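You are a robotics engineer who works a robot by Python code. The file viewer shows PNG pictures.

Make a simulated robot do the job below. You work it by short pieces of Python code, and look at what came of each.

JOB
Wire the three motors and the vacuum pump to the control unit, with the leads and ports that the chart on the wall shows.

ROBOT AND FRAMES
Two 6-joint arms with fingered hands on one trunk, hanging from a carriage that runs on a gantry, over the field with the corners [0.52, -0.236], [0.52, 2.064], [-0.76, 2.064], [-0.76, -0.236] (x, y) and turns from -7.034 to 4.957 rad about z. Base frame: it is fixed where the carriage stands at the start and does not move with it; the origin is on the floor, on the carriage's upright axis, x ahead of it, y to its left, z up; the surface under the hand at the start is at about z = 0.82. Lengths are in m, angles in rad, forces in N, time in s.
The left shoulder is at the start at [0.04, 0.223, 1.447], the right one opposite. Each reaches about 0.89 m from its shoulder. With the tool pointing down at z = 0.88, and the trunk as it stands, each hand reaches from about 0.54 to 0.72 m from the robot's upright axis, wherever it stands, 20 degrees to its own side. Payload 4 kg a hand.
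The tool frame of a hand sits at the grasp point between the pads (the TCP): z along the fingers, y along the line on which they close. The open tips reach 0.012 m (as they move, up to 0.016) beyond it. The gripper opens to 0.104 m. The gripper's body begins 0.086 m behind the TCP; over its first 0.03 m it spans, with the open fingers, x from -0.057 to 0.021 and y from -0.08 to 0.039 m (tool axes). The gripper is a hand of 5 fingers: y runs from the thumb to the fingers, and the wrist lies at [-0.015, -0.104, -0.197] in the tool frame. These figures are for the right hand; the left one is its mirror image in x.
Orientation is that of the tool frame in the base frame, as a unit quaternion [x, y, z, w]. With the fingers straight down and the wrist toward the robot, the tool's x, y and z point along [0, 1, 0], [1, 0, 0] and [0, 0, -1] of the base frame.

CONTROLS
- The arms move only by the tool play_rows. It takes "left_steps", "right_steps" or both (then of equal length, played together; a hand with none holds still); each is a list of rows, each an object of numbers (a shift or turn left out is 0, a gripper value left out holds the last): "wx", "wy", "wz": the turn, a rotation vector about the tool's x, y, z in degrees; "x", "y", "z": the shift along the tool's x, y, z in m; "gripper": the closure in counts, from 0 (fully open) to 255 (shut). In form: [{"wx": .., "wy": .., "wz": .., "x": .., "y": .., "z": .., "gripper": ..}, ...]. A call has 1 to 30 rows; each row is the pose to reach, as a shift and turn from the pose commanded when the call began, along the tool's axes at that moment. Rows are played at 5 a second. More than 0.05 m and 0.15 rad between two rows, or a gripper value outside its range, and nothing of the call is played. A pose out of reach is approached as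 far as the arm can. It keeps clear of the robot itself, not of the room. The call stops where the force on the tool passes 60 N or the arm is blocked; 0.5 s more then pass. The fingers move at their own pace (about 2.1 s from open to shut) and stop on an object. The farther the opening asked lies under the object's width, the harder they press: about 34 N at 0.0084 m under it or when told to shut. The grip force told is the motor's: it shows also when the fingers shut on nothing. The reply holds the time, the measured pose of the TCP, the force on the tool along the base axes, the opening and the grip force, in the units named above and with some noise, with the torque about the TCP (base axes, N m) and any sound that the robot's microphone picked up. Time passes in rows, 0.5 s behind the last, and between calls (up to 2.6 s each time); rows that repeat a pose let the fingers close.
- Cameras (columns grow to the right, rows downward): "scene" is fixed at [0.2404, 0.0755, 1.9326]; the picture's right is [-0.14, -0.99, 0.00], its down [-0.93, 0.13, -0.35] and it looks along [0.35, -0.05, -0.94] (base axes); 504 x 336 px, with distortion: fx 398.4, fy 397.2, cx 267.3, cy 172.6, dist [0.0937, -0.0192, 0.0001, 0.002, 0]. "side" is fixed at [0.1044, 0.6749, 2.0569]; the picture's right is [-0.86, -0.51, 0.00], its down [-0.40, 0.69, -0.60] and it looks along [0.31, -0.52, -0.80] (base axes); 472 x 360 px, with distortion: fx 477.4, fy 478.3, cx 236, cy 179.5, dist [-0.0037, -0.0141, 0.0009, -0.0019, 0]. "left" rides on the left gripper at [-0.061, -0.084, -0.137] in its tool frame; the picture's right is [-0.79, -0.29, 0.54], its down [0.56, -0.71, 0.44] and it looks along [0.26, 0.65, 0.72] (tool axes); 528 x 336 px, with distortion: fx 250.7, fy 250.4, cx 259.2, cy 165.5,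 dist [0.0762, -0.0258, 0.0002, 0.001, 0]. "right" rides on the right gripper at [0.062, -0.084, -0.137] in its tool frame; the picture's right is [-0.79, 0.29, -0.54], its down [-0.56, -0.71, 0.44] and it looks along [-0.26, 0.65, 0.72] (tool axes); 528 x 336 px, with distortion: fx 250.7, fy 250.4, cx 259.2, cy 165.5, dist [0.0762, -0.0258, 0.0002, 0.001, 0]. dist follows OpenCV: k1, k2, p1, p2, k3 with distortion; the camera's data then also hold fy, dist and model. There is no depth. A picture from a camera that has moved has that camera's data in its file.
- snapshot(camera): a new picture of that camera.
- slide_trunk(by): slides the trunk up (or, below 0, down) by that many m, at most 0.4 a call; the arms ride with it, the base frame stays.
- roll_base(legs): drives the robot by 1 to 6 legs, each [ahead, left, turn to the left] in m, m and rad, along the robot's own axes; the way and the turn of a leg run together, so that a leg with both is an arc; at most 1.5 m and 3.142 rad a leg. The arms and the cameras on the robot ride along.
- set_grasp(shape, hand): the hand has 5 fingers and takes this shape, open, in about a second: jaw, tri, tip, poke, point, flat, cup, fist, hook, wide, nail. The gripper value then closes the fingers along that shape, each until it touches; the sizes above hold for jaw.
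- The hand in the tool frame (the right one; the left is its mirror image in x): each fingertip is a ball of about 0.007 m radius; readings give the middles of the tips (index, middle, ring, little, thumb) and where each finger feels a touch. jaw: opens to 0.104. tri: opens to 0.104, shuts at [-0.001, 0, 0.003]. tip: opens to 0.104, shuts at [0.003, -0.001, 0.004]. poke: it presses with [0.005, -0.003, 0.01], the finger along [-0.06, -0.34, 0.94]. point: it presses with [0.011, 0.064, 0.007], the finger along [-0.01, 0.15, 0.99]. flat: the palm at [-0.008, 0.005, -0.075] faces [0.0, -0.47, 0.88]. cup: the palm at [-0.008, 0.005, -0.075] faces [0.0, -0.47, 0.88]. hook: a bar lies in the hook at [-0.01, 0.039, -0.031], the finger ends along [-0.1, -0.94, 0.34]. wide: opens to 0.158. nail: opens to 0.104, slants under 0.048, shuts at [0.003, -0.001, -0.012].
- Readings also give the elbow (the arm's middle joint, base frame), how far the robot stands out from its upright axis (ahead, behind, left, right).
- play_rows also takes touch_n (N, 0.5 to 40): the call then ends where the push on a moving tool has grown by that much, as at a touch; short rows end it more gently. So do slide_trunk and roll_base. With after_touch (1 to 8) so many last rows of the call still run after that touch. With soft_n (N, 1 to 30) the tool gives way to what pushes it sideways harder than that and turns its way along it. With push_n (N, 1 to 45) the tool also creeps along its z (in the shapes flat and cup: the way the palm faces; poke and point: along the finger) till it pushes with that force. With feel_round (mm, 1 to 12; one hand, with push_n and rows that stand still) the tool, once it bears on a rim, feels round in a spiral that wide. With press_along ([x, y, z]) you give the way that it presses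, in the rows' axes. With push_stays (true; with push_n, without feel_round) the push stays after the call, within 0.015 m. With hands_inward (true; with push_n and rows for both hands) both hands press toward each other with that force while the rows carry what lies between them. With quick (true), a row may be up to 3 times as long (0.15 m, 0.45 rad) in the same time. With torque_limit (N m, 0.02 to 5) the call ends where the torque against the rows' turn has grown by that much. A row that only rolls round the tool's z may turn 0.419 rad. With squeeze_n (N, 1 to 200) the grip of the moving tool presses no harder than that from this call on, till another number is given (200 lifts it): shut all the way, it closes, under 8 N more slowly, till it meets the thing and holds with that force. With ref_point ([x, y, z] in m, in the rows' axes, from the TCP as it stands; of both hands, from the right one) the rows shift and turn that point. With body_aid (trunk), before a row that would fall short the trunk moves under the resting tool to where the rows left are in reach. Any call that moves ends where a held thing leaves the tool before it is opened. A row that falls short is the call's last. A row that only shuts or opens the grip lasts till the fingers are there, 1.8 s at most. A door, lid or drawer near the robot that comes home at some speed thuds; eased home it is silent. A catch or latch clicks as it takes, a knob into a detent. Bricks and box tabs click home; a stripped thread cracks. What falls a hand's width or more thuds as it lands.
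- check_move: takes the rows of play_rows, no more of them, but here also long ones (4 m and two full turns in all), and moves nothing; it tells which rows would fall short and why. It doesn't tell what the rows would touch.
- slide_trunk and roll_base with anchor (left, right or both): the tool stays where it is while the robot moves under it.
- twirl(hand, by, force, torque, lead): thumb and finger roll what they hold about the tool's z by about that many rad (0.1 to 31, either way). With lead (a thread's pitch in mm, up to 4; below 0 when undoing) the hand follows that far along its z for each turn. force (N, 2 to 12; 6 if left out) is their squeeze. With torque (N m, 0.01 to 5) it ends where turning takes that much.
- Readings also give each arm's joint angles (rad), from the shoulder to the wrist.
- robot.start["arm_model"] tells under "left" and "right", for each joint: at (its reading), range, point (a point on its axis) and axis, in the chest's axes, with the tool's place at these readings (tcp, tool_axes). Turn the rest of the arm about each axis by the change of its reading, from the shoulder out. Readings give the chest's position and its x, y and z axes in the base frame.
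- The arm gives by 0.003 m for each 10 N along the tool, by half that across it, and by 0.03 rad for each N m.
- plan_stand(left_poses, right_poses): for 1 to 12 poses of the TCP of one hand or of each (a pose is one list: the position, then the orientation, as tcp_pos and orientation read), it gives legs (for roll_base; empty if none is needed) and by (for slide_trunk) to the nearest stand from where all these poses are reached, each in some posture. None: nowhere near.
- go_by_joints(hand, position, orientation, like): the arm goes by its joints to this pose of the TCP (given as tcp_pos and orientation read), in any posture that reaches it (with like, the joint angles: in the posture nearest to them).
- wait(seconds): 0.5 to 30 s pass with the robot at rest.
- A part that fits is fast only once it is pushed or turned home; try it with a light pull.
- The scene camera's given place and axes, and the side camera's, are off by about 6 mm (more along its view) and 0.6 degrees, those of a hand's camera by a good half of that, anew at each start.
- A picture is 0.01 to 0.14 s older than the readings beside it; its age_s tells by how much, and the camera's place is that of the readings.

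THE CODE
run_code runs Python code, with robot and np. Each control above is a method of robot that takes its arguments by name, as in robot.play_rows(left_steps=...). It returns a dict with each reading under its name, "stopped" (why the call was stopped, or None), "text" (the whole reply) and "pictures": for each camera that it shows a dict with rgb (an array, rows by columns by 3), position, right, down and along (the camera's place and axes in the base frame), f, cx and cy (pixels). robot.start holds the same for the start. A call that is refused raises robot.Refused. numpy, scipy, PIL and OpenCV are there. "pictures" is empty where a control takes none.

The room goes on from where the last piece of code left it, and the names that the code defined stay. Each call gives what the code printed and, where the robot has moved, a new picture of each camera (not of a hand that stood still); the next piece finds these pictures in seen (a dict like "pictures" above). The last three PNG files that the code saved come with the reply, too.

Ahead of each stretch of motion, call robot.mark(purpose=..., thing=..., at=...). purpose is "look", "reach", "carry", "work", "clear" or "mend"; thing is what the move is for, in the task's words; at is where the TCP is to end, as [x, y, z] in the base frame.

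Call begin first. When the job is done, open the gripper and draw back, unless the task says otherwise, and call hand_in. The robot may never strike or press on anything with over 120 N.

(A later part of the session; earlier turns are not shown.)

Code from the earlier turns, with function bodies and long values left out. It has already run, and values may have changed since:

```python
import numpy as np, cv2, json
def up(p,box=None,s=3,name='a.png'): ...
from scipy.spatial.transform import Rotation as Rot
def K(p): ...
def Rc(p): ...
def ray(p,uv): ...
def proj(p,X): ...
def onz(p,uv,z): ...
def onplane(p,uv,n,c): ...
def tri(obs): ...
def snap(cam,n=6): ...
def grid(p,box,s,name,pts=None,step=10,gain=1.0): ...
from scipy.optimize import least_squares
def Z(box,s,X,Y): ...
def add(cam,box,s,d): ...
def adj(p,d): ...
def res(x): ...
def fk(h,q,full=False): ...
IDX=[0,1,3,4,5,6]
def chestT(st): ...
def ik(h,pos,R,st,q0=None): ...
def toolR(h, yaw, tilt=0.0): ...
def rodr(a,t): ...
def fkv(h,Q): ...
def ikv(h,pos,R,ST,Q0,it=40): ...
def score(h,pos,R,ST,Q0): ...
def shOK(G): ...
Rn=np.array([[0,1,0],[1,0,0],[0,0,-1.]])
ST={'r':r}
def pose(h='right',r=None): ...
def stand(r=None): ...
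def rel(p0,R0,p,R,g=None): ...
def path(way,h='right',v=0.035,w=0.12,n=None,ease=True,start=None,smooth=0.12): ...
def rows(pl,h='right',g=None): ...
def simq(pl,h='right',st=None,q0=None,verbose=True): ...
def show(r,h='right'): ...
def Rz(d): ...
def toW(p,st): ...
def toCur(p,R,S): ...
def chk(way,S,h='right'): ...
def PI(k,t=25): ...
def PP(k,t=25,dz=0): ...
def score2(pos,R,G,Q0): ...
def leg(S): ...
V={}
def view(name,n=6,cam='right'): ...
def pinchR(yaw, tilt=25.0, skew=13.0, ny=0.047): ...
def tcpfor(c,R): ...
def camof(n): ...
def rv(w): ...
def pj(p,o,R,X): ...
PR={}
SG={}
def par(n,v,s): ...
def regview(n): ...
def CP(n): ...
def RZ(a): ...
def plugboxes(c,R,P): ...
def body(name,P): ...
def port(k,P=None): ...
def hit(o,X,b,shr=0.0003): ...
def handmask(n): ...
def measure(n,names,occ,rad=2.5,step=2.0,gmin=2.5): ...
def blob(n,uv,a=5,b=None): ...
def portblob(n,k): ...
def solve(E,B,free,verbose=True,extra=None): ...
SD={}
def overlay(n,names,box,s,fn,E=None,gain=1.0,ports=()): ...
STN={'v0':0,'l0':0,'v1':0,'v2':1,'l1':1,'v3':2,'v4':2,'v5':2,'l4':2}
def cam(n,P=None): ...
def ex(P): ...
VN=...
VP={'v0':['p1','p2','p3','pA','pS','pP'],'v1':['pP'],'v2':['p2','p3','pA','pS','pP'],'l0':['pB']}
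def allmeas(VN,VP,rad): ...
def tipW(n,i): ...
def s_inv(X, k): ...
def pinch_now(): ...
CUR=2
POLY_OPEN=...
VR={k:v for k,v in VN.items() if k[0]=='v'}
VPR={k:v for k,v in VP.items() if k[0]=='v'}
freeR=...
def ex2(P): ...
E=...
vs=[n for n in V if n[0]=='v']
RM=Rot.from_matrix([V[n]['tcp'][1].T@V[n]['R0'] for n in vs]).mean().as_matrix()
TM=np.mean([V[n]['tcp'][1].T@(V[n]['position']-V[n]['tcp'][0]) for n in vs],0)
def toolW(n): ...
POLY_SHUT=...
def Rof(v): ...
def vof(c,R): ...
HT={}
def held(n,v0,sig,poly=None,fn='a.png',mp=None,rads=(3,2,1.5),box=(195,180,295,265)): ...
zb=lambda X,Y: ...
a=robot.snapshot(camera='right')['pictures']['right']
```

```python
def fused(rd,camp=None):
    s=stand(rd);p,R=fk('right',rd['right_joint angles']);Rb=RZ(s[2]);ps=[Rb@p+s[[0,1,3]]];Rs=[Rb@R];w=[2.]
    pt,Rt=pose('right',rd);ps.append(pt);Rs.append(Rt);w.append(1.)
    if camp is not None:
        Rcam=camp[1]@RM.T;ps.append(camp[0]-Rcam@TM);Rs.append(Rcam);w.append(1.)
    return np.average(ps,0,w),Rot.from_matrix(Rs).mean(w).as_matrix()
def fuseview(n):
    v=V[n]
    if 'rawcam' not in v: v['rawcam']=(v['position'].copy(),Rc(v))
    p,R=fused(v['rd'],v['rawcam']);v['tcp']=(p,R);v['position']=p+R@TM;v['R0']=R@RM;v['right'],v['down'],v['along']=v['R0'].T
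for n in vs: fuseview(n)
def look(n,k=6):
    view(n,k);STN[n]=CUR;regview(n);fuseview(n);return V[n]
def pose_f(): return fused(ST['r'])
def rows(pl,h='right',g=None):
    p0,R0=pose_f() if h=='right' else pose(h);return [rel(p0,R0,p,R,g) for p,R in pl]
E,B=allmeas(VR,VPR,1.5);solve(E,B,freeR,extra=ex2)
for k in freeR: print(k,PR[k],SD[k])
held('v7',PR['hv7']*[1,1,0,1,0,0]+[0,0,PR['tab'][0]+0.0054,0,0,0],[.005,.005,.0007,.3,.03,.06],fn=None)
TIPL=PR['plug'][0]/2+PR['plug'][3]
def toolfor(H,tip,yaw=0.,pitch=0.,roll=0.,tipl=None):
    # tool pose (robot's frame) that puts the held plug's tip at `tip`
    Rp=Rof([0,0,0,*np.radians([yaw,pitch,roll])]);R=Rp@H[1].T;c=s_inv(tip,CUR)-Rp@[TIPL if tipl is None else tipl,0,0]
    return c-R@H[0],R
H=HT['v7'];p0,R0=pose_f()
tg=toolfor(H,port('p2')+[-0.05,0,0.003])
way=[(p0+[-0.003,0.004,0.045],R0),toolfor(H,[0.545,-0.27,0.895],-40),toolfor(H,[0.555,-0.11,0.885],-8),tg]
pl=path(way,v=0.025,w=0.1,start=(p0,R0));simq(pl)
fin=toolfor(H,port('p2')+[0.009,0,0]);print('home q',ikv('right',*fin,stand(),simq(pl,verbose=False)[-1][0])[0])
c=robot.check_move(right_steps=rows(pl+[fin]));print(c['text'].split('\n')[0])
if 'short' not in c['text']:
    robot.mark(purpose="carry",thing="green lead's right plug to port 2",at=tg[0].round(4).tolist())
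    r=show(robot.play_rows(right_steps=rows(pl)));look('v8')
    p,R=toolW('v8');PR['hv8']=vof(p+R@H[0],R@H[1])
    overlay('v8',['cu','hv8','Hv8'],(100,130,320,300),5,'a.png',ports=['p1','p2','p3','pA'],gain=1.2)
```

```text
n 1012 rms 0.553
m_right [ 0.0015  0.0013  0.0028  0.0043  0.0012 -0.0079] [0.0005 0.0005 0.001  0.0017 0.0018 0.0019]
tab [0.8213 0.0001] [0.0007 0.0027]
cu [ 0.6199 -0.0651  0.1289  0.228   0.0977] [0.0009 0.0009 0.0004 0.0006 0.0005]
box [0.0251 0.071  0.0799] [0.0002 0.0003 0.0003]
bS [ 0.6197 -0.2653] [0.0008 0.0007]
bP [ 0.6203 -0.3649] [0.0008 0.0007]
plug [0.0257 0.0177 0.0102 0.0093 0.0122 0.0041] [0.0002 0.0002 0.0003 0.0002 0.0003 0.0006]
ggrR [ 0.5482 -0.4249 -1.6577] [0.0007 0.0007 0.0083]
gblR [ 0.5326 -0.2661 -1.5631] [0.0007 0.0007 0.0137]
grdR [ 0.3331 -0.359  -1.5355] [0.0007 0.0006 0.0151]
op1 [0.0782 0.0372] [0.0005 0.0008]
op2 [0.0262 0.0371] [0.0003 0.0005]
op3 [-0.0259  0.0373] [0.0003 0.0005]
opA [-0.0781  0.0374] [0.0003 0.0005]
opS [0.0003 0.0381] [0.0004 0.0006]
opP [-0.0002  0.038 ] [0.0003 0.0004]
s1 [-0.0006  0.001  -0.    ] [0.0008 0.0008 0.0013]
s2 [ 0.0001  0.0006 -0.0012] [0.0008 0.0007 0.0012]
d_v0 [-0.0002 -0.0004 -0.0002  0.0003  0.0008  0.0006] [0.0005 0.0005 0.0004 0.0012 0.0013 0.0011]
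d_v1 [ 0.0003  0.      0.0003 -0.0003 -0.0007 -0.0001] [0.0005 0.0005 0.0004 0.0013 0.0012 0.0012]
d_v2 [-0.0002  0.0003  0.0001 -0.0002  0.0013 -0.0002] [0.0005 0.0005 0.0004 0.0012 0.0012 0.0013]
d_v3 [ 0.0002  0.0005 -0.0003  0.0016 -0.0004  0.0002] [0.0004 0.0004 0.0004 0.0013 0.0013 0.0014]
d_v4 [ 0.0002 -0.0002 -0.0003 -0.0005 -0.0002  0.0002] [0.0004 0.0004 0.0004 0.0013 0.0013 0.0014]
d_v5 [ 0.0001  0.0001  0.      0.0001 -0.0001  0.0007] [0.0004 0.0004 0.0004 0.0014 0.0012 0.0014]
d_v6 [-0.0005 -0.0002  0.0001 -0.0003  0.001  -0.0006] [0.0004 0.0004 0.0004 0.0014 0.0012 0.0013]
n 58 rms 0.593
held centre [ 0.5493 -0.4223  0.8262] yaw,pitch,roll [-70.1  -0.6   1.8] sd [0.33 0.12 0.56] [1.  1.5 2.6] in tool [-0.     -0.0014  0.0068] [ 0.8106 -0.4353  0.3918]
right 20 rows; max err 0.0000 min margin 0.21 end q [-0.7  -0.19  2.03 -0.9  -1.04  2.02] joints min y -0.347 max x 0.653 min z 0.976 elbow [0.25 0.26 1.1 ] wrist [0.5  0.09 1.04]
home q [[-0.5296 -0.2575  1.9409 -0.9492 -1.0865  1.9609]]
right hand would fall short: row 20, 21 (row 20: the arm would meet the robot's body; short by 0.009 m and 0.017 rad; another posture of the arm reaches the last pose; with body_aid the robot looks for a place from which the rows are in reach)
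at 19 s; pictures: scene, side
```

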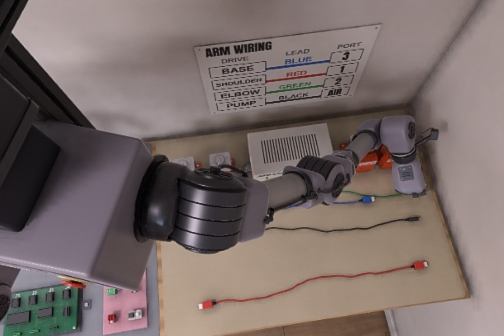

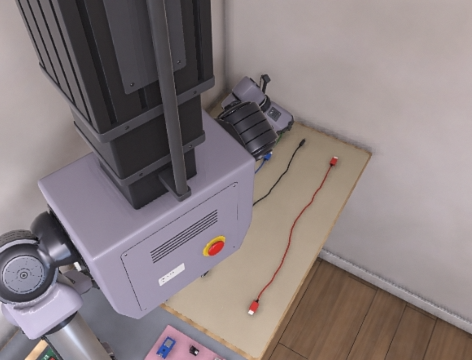

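```python
def pickpose(c,yaw,skew=5,tilt=25,dz=0):
    R=pinchR(yaw,tilt,skew);return tcpfor(np.r_[c[:2],0.8285+dz],R),R
P9=dict(p2=toolfor(H,port('p2')+[0.009,0,0]),p2s=tg,blR=pickpose(PR['gblR'],-90),blRu=pickpose(PR['gblR'],-90,dz=0.04),p3=toolfor(H,port('p3')+[0.009,0,0]),bkR=pickpose([0.459,-0.38],-92),pP=toolfor(H,port('pP')+[0.009,0,0]),rdR=pickpose(PR['grdR'],-88),pS=toolfor(H,port('pS')+[0.009,0,0]))
G=np.array([[x,y,a,z] for x in (0.42,0.445,0.47) for y in np.arange(0.35,0.48,.015) for a in np.arange(-0.6,-0.19,.05) for z in (1.381,1.40,1.42)])
S=np.array([score2(*w,G,[0.1,0.1,1.2,-0.5,-1.2,2.2])[0] for w in P9.values()]);print(list(P9))
for sub in ([0,1,2,3,4,5,6],list(range(9))):
    m=S[sub].min(0)
    for z in np.unique(G[:,3]):
        for i in np.argsort(-np.where(G[:,3]==z,m,-2))[:3]: print(G[i],S[:,i].round(2))
    print()
Lnow=snap('left',4)
grid(V['sc1'],(0,160,160,336),6,'a.png');grid(V['sd0'],(0,290,200,360),6,'b.png');grid(Lnow,(200,200,528,336),4,'c.png',step=20)
print(ST['r']['left_tcp_pos'],ST['r']['left_orientation'])
```

```text
['p2', 'p2s', 'blR', 'blRu', 'p3', 'bkR', 'pP', 'rdR', 'pS']
[ 0.47   0.44  -0.45   1.381] [0.21 0.33 0.23 0.22 0.38 0.2  0.5  0.28 0.63]
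[ 0.445  0.44  -0.4    1.381] [0.22 0.32 0.19 0.2  0.39 0.19 0.5  0.23 0.65]
[ 0.47   0.44  -0.4    1.381] [0.26 0.37 0.18 0.2  0.44 0.28 0.5  0.21 0.63]
[ 0.47   0.425 -0.45   1.4  ] [0.17 0.27 0.2  0.23 0.33 0.21 0.48 0.25 0.61]
[ 0.445  0.425 -0.4    1.4  ] [0.18 0.26 0.16 0.19 0.34 0.19 0.49 0.21 0.62]
[ 0.47   0.425 -0.4    1.4  ] [0.21 0.31 0.16 0.17 0.38 0.28 0.48 0.19 0.61]
[ 0.445  0.41  -0.4    1.42 ] [0.14 0.21 0.13 0.17 0.29 0.17 0.46 0.19 0.6 ]
[ 0.47  0.41 -0.45  1.42] [0.13 0.22 0.16 0.2  0.28 0.19 0.45 0.23 0.58]
[ 0.47  0.41 -0.4   1.42] [0.17 0.25 0.13 0.15 0.32 0.24 0.46 0.17 0.59]

[ 0.47   0.44  -0.45   1.381] [0.21 0.33 0.23 0.22 0.38 0.2  0.5  0.28 0.63]
[ 0.445  0.44  -0.4    1.381] [0.22 0.32 0.19 0.2  0.39 0.19 0.5  0.23 0.65]
[ 0.47   0.44  -0.4    1.381] [0.26 0.37 0.18 0.2  0.44 0.28 0.5  0.21 0.63]
[ 0.47   0.425 -0.45   1.4  ] [0.17 0.27 0.2  0.23 0.33 0.21 0.48 0.25 0.61]
[ 0.445  0.425 -0.4    1.4  ] [0.18 0.26 0.16 0.19 0.34 0.19 0.49 0.21 0.62]
[ 0.47   0.425 -0.4    1.4  ] [0.21 0.31 0.16 0.17 0.38 0.28 0.48 0.19 0.61]
[ 0.445  0.41  -0.4    1.42 ] [0.14 0.21 0.13 0.17 0.29 0.17 0.46 0.19 0.6 ]
[ 0.47  0.41 -0.45  1.42] [0.13 0.22 0.16 0.2  0.28 0.19 0.45 0.23 0.58]
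[ 0.47  0.41 -0.4   1.42] [0.17 0.25 0.13 0.15 0.32 0.24 0.46 0.17 0.59]

[0.6688, 0.4514, 0.9015] [1.0, 0.007, 0.0, 0.0]
at 19 s; pictures: a.png, b.png, c.png
```

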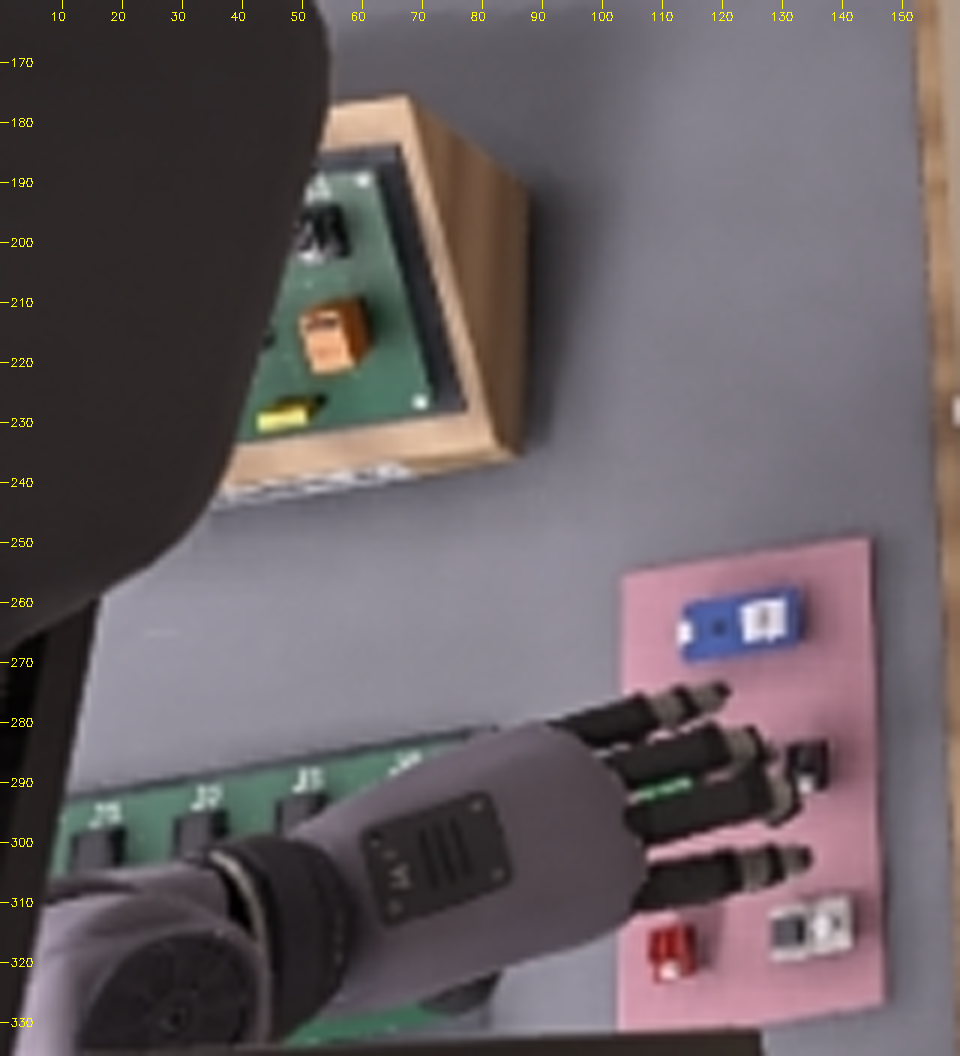

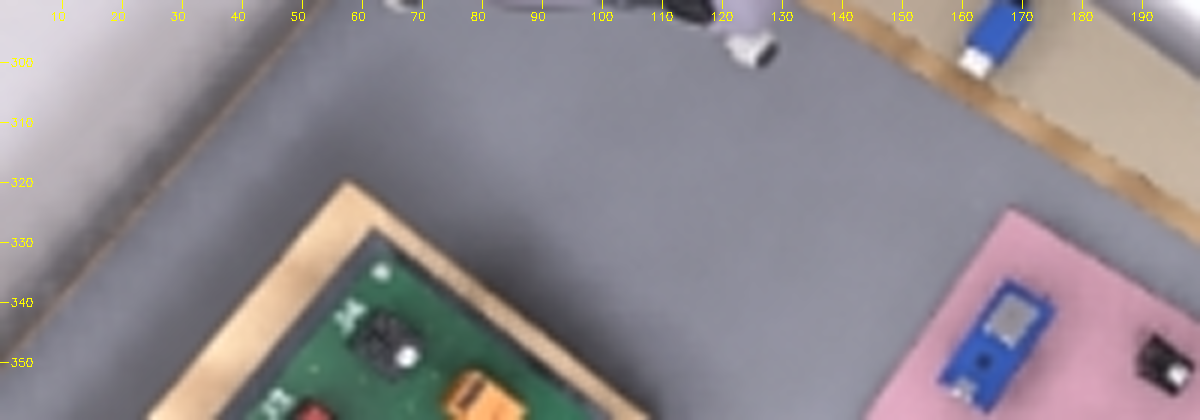

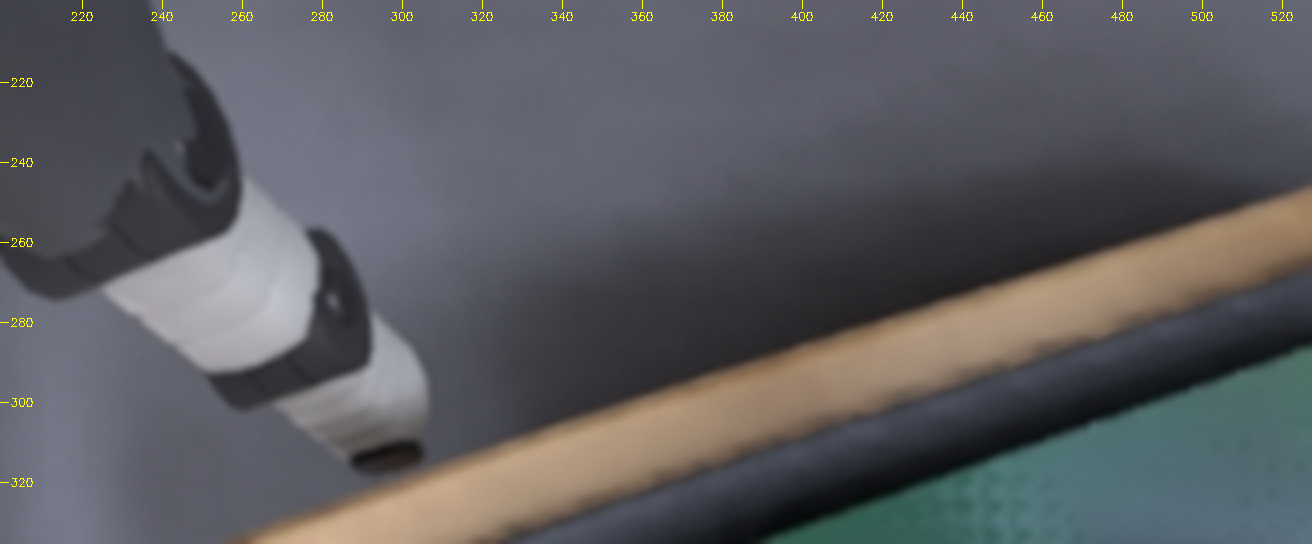

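```python
print('top back corner',tri([(CP('sc1'),Z((0,160),6,408,96)),(CP('sd0'),Z((0,290),6,347,180))]))
print('bottom back',onz(CP('sc1'),Z((0,160),6,528,190),0.821),'bottom front',onz(CP('sc1'),Z((0,160),6,524,455),0.821))
print('orange part',tri([(CP('sc1'),Z((0,160),6,328,342)),(CP('sd0'),Z((0,290),6,485,405))]))
print('black part',tri([(CP('sc1'),Z((0,160),6,320,232)),(CP('sd0'),Z((0,290),6,388,345))]))
pL,RL=pose('left');print([ (pL+RL@np.array(t)).round(3) for t in ST['r']['left_fingertips']],ST['r'].get('left_touch'),ST['r']['left_joint angles'],ST['r']['left_elbow'])
SN=np.array([0.447,0.425,-0.41,1.405])
for p,yw,tl in [((0.175,0.17,0.968),-68,0),((0.2,0.09,0.98),-75,0),((0.19,0.07,1.03),-85,20),((0.19,0.05,1.06),-90,30),((0.2,0.1,1.02),-75,15)]:
    R=Rz(yw)@Rn@Rot.from_euler('x',-tl,degrees=True).as_matrix()
    q,e,m,Pw=ikv('left',p,R,[0,0,0,1.4467],np.array(ST['r']['left_joint angles'])[IDX]);print(p,R[:,2].round(2),q.round(2),e.round(3),'world tcp',toW(p,SN).round(3),'thumb',toW(p+R@[0,-.06,0],SN).round(3),'index',toW(p+R@[0,.06,0],SN).round(3),'wrist',toW(Pw[0,4],SN).round(3))
```

```text
top back corner (array([0.6821, 0.5258, 0.94  ]), [array([0.02, 0.05]), array([-0.05, -0.03])])
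bottom back [0.6776 0.5241 0.821 ] bottom front [0.5479 0.5245 0.821 ]
orange part (array([0.5822, 0.5629, 0.9234]), [array([-0.06, -0.19]), array([0.19, 0.1 ])])
black part (array([0.6291, 0.5653, 0.9283]), [array([0.07, 0.24]), array([-0.24, -0.13])])
[array([0.659, 0.394, 0.898]), array([0.68 , 0.392, 0.899]), array([0.701, 0.393, 0.902]), array([0.725, 0.397, 0.919]), array([0.668, 0.511, 0.9  ])] None [-0.721, -0.035, 0.0, 2.485, 0.572, -1.522, -1.173] [0.3686, 0.6131, 1.1052]
(0.175, 0.17, 0.968) [ 0.  0. -1.] [[-0.72 -0.02  2.49  0.58 -1.52 -1.16]] [0.] world tcp [0.675 0.511 0.926] thumb [0.677 0.571 0.926] index [0.674 0.451 0.926] wrist [0.693 0.615 1.124]
(0.2, 0.09, 0.98) [ 0.  0. -1.] [[-0.54 -0.4   2.42  0.15 -1.83 -1.59]] [0.074] world tcp [0.666 0.428 0.938] thumb [0.675 0.487 0.938] index [0.657 0.368 0.938] wrist [0.71  0.556 1.138]
(0.19, 0.07, 1.03) [ 0.03 -0.34 -0.94] [[-0.58 -0.19  2.51  0.87 -1.83 -1.3 ]] [0.006] world tcp [0.649 0.413 0.988] thumb [0.667 0.467 0.968] index [0.631 0.36  1.009] wrist [0.716 0.565 1.133]
(0.19, 0.05, 1.06) [ 0.   -0.5  -0.87] [[-0.55 -0.06  2.51  1.16 -1.77 -1.21]] [0.005] world tcp [0.641 0.395 1.018] thumb [0.662 0.443 0.988] index [0.62  0.347 1.048] wrist [0.731 0.562 1.133]
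(0.2, 0.1, 1.02) [ 0.07 -0.25 -0.97] [[-0.63 -0.12  2.51  0.79 -1.67 -1.21]] [0.016] world tcp [0.67  0.437 0.978] thumb [0.679 0.494 0.963] index [0.662 0.38  0.994] wrist [0.708 0.584 1.129]
at 19 s; pictures: none, as the robot has not moved
```

```python
def robotpose(p,R):
    C=stand();return toW(p,C),Rz(np.degrees(C[2]))@R
tl=robotpose((0.195,0.052,1.052),Rz(-90)@Rn@Rot.from_euler('x',-30,degrees=True).as_matrix())
plL=path([tl],'left',n=13);simq(plL,'left')
p0,R0=pose_f()
pl=path([(p0+[-0.003,0.004,0.045],R0),toolfor(H,[0.565,-0.21,0.893],-22)],n=13,start=(p0,R0));simq(pl)
c=robot.check_move(right_steps=rows(pl),left_steps=rows(plL,'left'));print(c['text'])
SN=np.array([0.443,0.437,-0.395,stand()[3]])
if 'short' not in c['text']:
    robot.mark(purpose="carry",thing="green lead's right plug to port 2",at=tg[0].round(4).tolist())
    r=show(robot.play_rows(right_steps=rows(pl),left_steps=rows(plL,'left')));print(r['left_tcp_pos'],r['left_ft_force'],r['left_joint angles'])
    look('v8');p,R=toolW('v8');PR['hv8']=vof(p+R@H[0],R@H[1])
    overlay('v8',['cu','bS','bP','hv8','Hv8'],(100,100,320,300),5,'a.png',ports=['pS','pP','pA'],gain=1.2)
```

```text
left 13 rows; max err 0.0058 min margin 0.00 end q [-0.53 -0.04  2.49  1.17 -1.75 -1.22] joints min y 0.459 max x 0.729 min z 1.056 elbow [0.42 0.59 1.07] wrist [0.73 0.51 1.1 ]
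right 13 rows; max err 0.0000 min margin 0.23 end q [-0.43  0.34  1.97 -0.44 -1.59  2.33] joints min y -0.347 max x 0.653 min z 0.977 elbow [0.26 0.07 1.07] wrist [ 0.55 -0.06  1.07]
left hand would fall short: row 7, 8 (row 7: joint 3 at its end (1 is at the shoulder); short by 0.014 m and 0.052 rad; another posture of the arm reaches the last pose; with body_aid the robot looks for a place from which the rows are in reach)
left fingertips at the last pose, as now bent (base frame): [[0.62, 0.29, 1.012], [0.639, 0.282, 1.012], [0.659, 0.276, 1.015], [0.686, 0.279, 1.029], [0.666, 0.382, 0.955]]
right fingertips at the last pose, as now bent (base frame): [[0.539, -0.212, 0.897], [0.523, -0.175, 0.942], [0.513, -0.16, 0.943], [0.504, -0.145, 0.94], [0.548, -0.188, 0.894]]
at 19 s; pictures: scene, side
```

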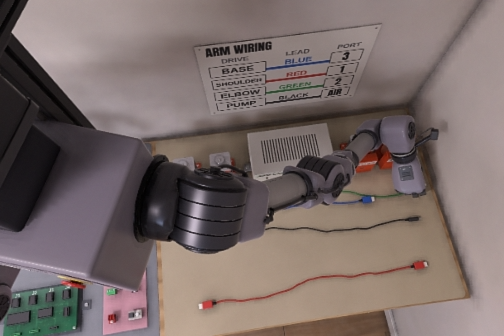

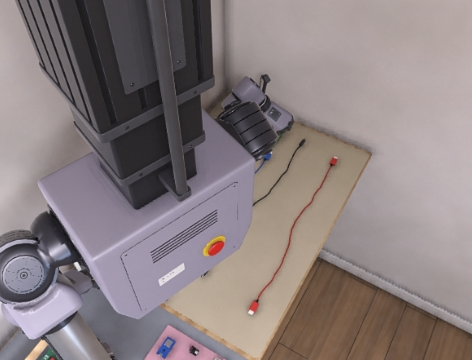

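```python
def jpath(h,q1,n):
    q0=np.array(ST['r'][h+'_joint angles']);C=stand();Rb=RZ(C[2]);sp=np.ones(n);sp[0]=sp[-1]=.35;sp[1]=sp[-2]=.75;out=[]
    pa,Ra=pose(h);pf,Rf=fk(h,q0);dp=pa-(Rb@pf+C[[0,1,3]])
    for s in np.cumsum(sp)/sp.sum():
        p,R=fk(h,q0+(np.array(q1)-q0)*s);out.append((Rb@p+C[[0,1,3]]+dp,Rb@R))
    return out
plL=jpath('left',[-0.56,-0.03,0,2.47,1.2,-1.72,-1.2],13);simq(plL,'left')
print('thumb path',np.array([p+R@[0,-.059,0.002] for p,R in plL])[::2].round(3).tolist(),'index',np.array([p+R@[0,.059,0.002] for p,R in plL])[::3].round(3).tolist())
c=robot.check_move(right_steps=rows(pl),left_steps=rows(plL,'left'));print(c['text'])
if 'short' not in c['text']:
    robot.mark(purpose="carry",thing="green lead's right plug to port 2",at=tg[0].round(4).tolist())
    r=show(robot.play_rows(right_steps=rows(pl),left_steps=rows(plL,'left')));print(r['left_tcp_pos'],r['left_ft_force'],r['left_joint angles'])
    look('v8');p,R=toolW('v8');PR['hv8']=vof(p+R@H[0],R@H[1])
    overlay('v8',['cu','bS','bP','hv8','Hv8'],(100,100,320,300),5,'a.png',ports=['pS','pP','pA'],gain=1.2)
```

```text
left 13 rows; max err 0.0000 min margin 0.02 end q [-0.56 -0.03  2.48  1.2  -1.72 -1.2 ] joints min y 0.461 max x 0.722 min z 1.055 elbow [0.41 0.6  1.07] wrist [0.72 0.51 1.09]
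thumb path [[0.668, 0.506, 0.9], [0.666, 0.483, 0.903], [0.663, 0.458, 0.909], [0.661, 0.435, 0.917], [0.657, 0.413, 0.928], [0.653, 0.392, 0.941], [0.651, 0.382, 0.949]] index [[0.668, 0.388, 0.902], [0.658, 0.354, 0.923], [0.645, 0.323, 0.952], [0.63, 0.299, 0.986], [0.62, 0.286, 1.011]]
every row is in reach
left fingertips at the last pose, as now bent (base frame): [[0.61, 0.29, 1.009], [0.63, 0.282, 1.008], [0.65, 0.276, 1.01], [0.678, 0.28, 1.022], [0.651, 0.382, 0.948]]
right fingertips at the last pose, as now bent (base frame): [[0.539, -0.212, 0.897], [0.523, -0.175, 0.942], [0.513, -0.16, 0.943], [0.504, -0.145, 0.94], [0.548, -0.188, 0.894]]
t 21.9 stopped: None | pos [0.5416, -0.1991, 0.8983] q [0.892, -0.398, 0.201, 0.081] F [0.4, -0.5, -0.2] M [0.03, 0.01, 0.03] w 0.012 grip 12.9
    right_fingertips: [[0.006, 0.0112, 0.0044], [-0.0107, -0.0019, -0.0596], [-0.0268, -0.0043, -0.0664], [-0.0427, -0.0072, -0.07], [0.0017, -0.0153, 0.0028]]
    right_touch: [[0.0049, 0.0065, 0.0032], -, -, -, [0.0036, -0.0108, 0.0032]]
    right_joint angles: [-0.426, 0.326, 0.0, 1.969, -0.45, -1.587, 2.33]
    left joints allow a turn about the tool's z of: [0.349, -0.175]
    right joints allow a turn about the tool's z of: [0.698, -2.443]
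[0.6364, 0.3348, 0.9818] [0.1, -0.3, 0.7] [-0.559, -0.035, 0.0, 2.471, 1.196, -1.723, -1.199]
at 22 s; pictures: scene, right, left, side, a.png
```

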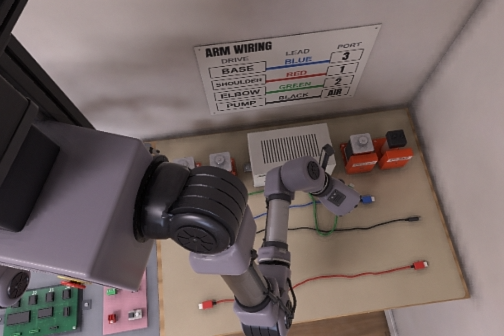

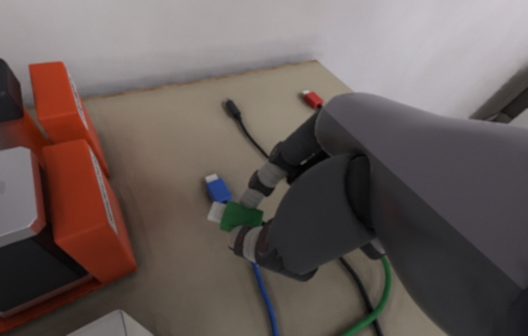

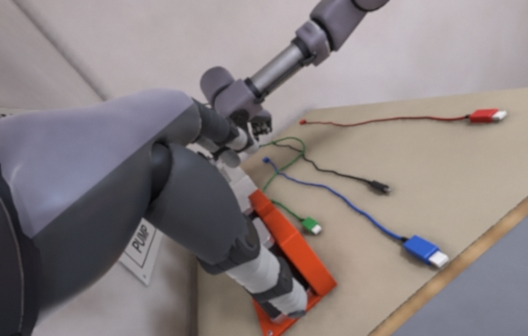

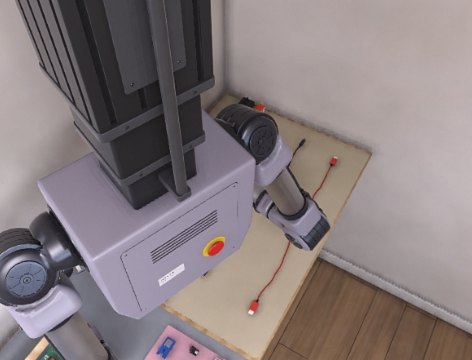

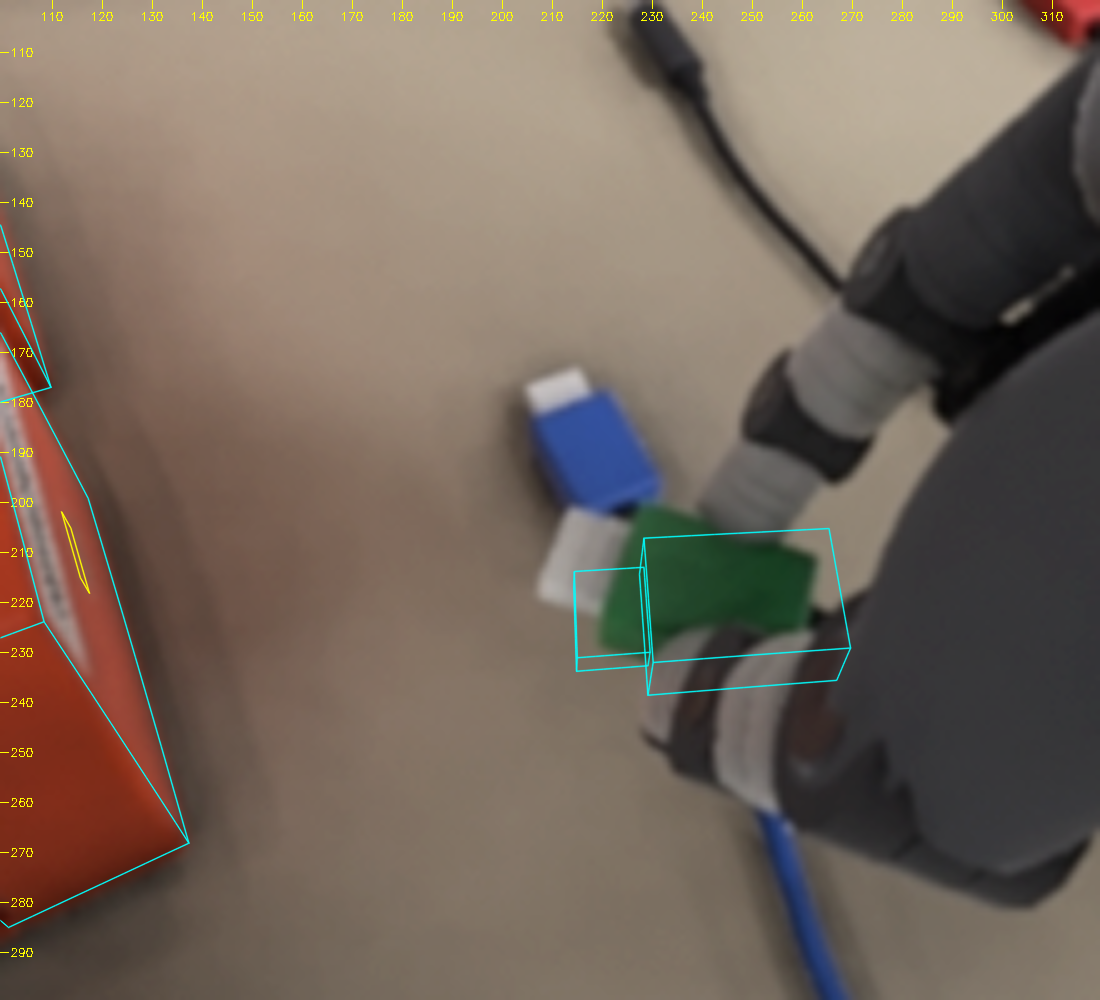

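```python
POLY_SHUT=[[(237,201),(244,180),(252,160),(330,88),(528,110),(528,336),(400,336),(370,275),(310,298),(235,258),(225,244),(227,233),(236,225),(246,222),(259,222),(272,219),(278,205),(278,190),(263,200),(257,211),(243,209)]]
zb=lambda X,Y:Z((100,100),5,X,Y)
v0=PR['hv8'].copy();v0[3]-=0.3
E=held('v8',v0,[.004,.004,.002,.3,.1,.1],mp=[('H',(1,-1,1),zb(570,506)),('H',(1,1,-1),zb(537,600)),('h',(-1,-1,1),zb(818,558)),('h',(1,-1,1),zb(641,502)),('h',(1,1,-1),zb(599,646))]);
grid(V['v8'],(195,180,295,265),10,'b.png',gain=1.7)
Lv=snap('left',6);grid(Lv,(220,90,340,250),7,'c.png')
```

```text
n 64 rms 0.362
held centre [ 0.5475 -0.2028  0.8907] yaw,pitch,roll [-43.9  -2.9  -4.2] sd [0.23 0.37 0.78] [0.9 1.6 2.5] in tool [ 0.004  -0.0014  0.0096] [ 0.9234 -0.0726  0.3768]
at 22 s; pictures: a.png, b.png, c.png
```

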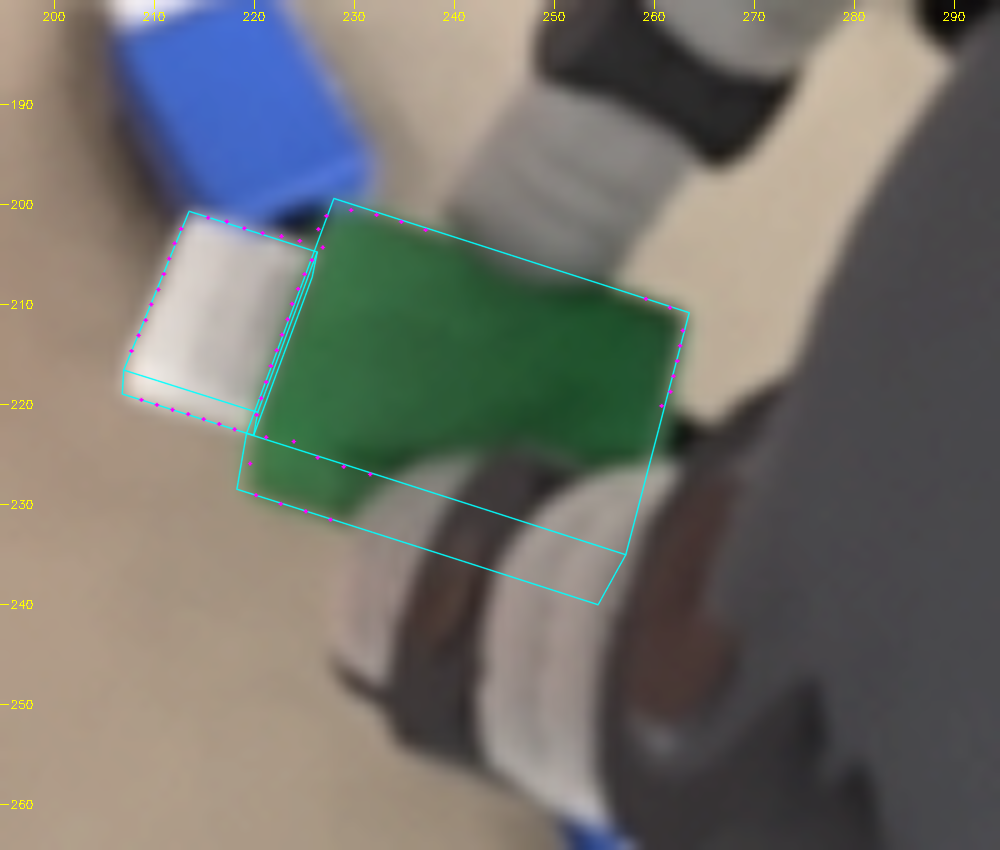

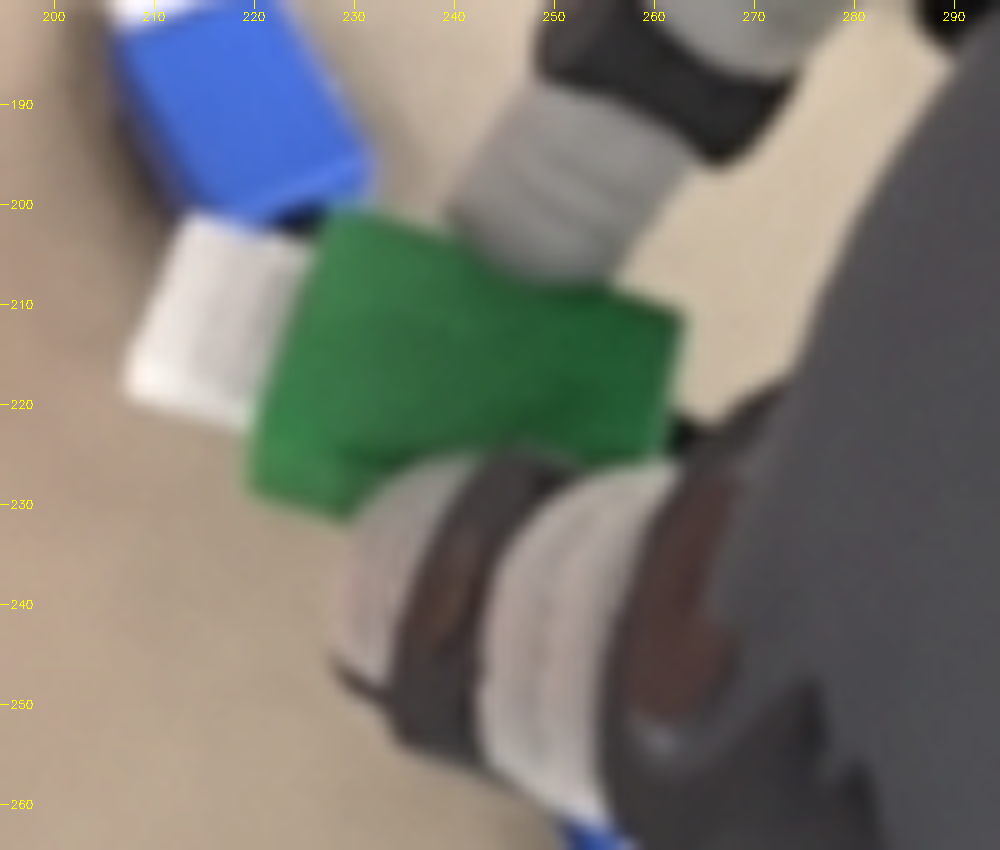

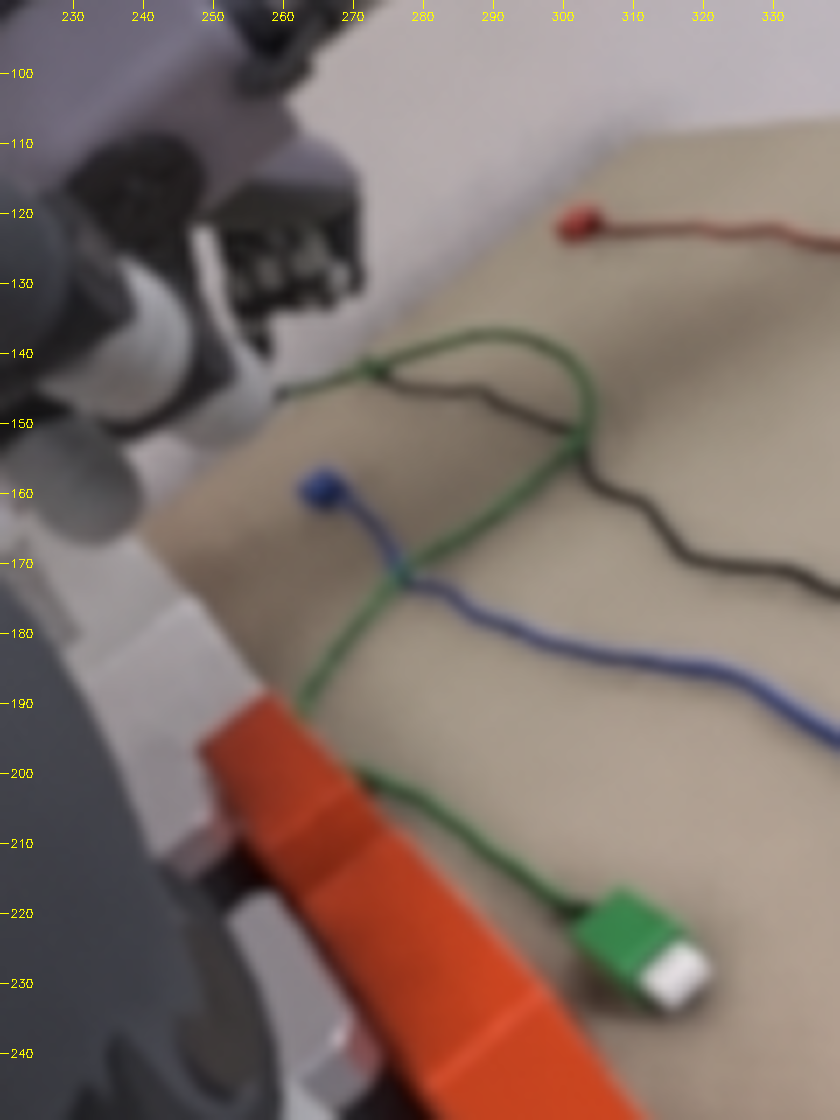

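```python
H=HT['v8'];p0,R0=pose_f()
tg=toolfor(H,port('p2')+[-0.045,0,0.002],0,-1,-2)
pl=path([toolfor(H,[0.565,-0.10,0.88],-12,-1,-2),tg],v=0.025,w=0.1,start=(p0,R0));o=simq(pl)
fin=toolfor(H,port('p2')+[0.011,0,0]);print('home q',ikv('right',*fin,stand(),o[-1][0])[0])
c=robot.check_move(right_steps=rows(pl+[fin]));print(c['text'].split('\n')[0])
def predict(n,H):
    p,R=toolW(n);return vof(p+R@H[0],R@H[1])
if 'short' not in c['text']:
    r=show(robot.play_rows(right_steps=rows(pl)));look('v9',10)
    E=held('v9',predict('v9',H),[.002,.002,.001,.1,.04,.05])
    overlay('v9',['cu','hv9','Hv9'],(60,100,320,336),4,'b.png',ports=['p1','p2','p3','pA','pS','pP'],gain=1.2)
```

```text
right 10 rows; max err 0.0000 min margin 0.37 end q [-0.78 -0.02  2.11 -0.63 -0.88  1.7 ] joints min y -0.088 max x 0.547 min z 1.006 elbow [0.2  0.22 1.12] wrist [0.46 0.06 1.05]
home q [[-0.595  -0.1007  2.0733 -0.5849 -1.0095  1.5419]]
every row is in reach
t 24.6 stopped: None | pos [0.544, -0.0436, 0.8662] q [0.979, -0.04, 0.197, -0.016] F [0.0, 0.1, 0.3] M [0.05, 0.0, 0.01] w 0.0119 grip 12.8
    right_fingertips: [[0.0055, 0.0101, 0.0036], [-0.0107, -0.0019, -0.0596], [-0.0268, -0.0043, -0.0664], [-0.0427, -0.0072, -0.07], [-0.0002, -0.0159, 0.0024]]
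    right_touch: [[0.0057, 0.0064, 0.0033], -, -, -, [0.0012, -0.011, 0.0024]]
    right_joint angles: [-0.778, -0.007, 0.0, 2.108, -0.625, -0.888, 1.707]
    right joints allow a turn about the tool's z of: [1.571, -1.222]
n 60 rms 0.32
held centre [ 0.5513 -0.0418  0.8585] yaw,pitch,roll [ 6.1  0.5 -2.6] sd [0.11 0.35 0.65] [0.8 1.4 2.4] in tool [ 0.0028 -0.0014  0.0095] [ 0.9004 -0.1788  0.3967]
at 25 s; pictures: scene, right, side, a.png, b.png
```

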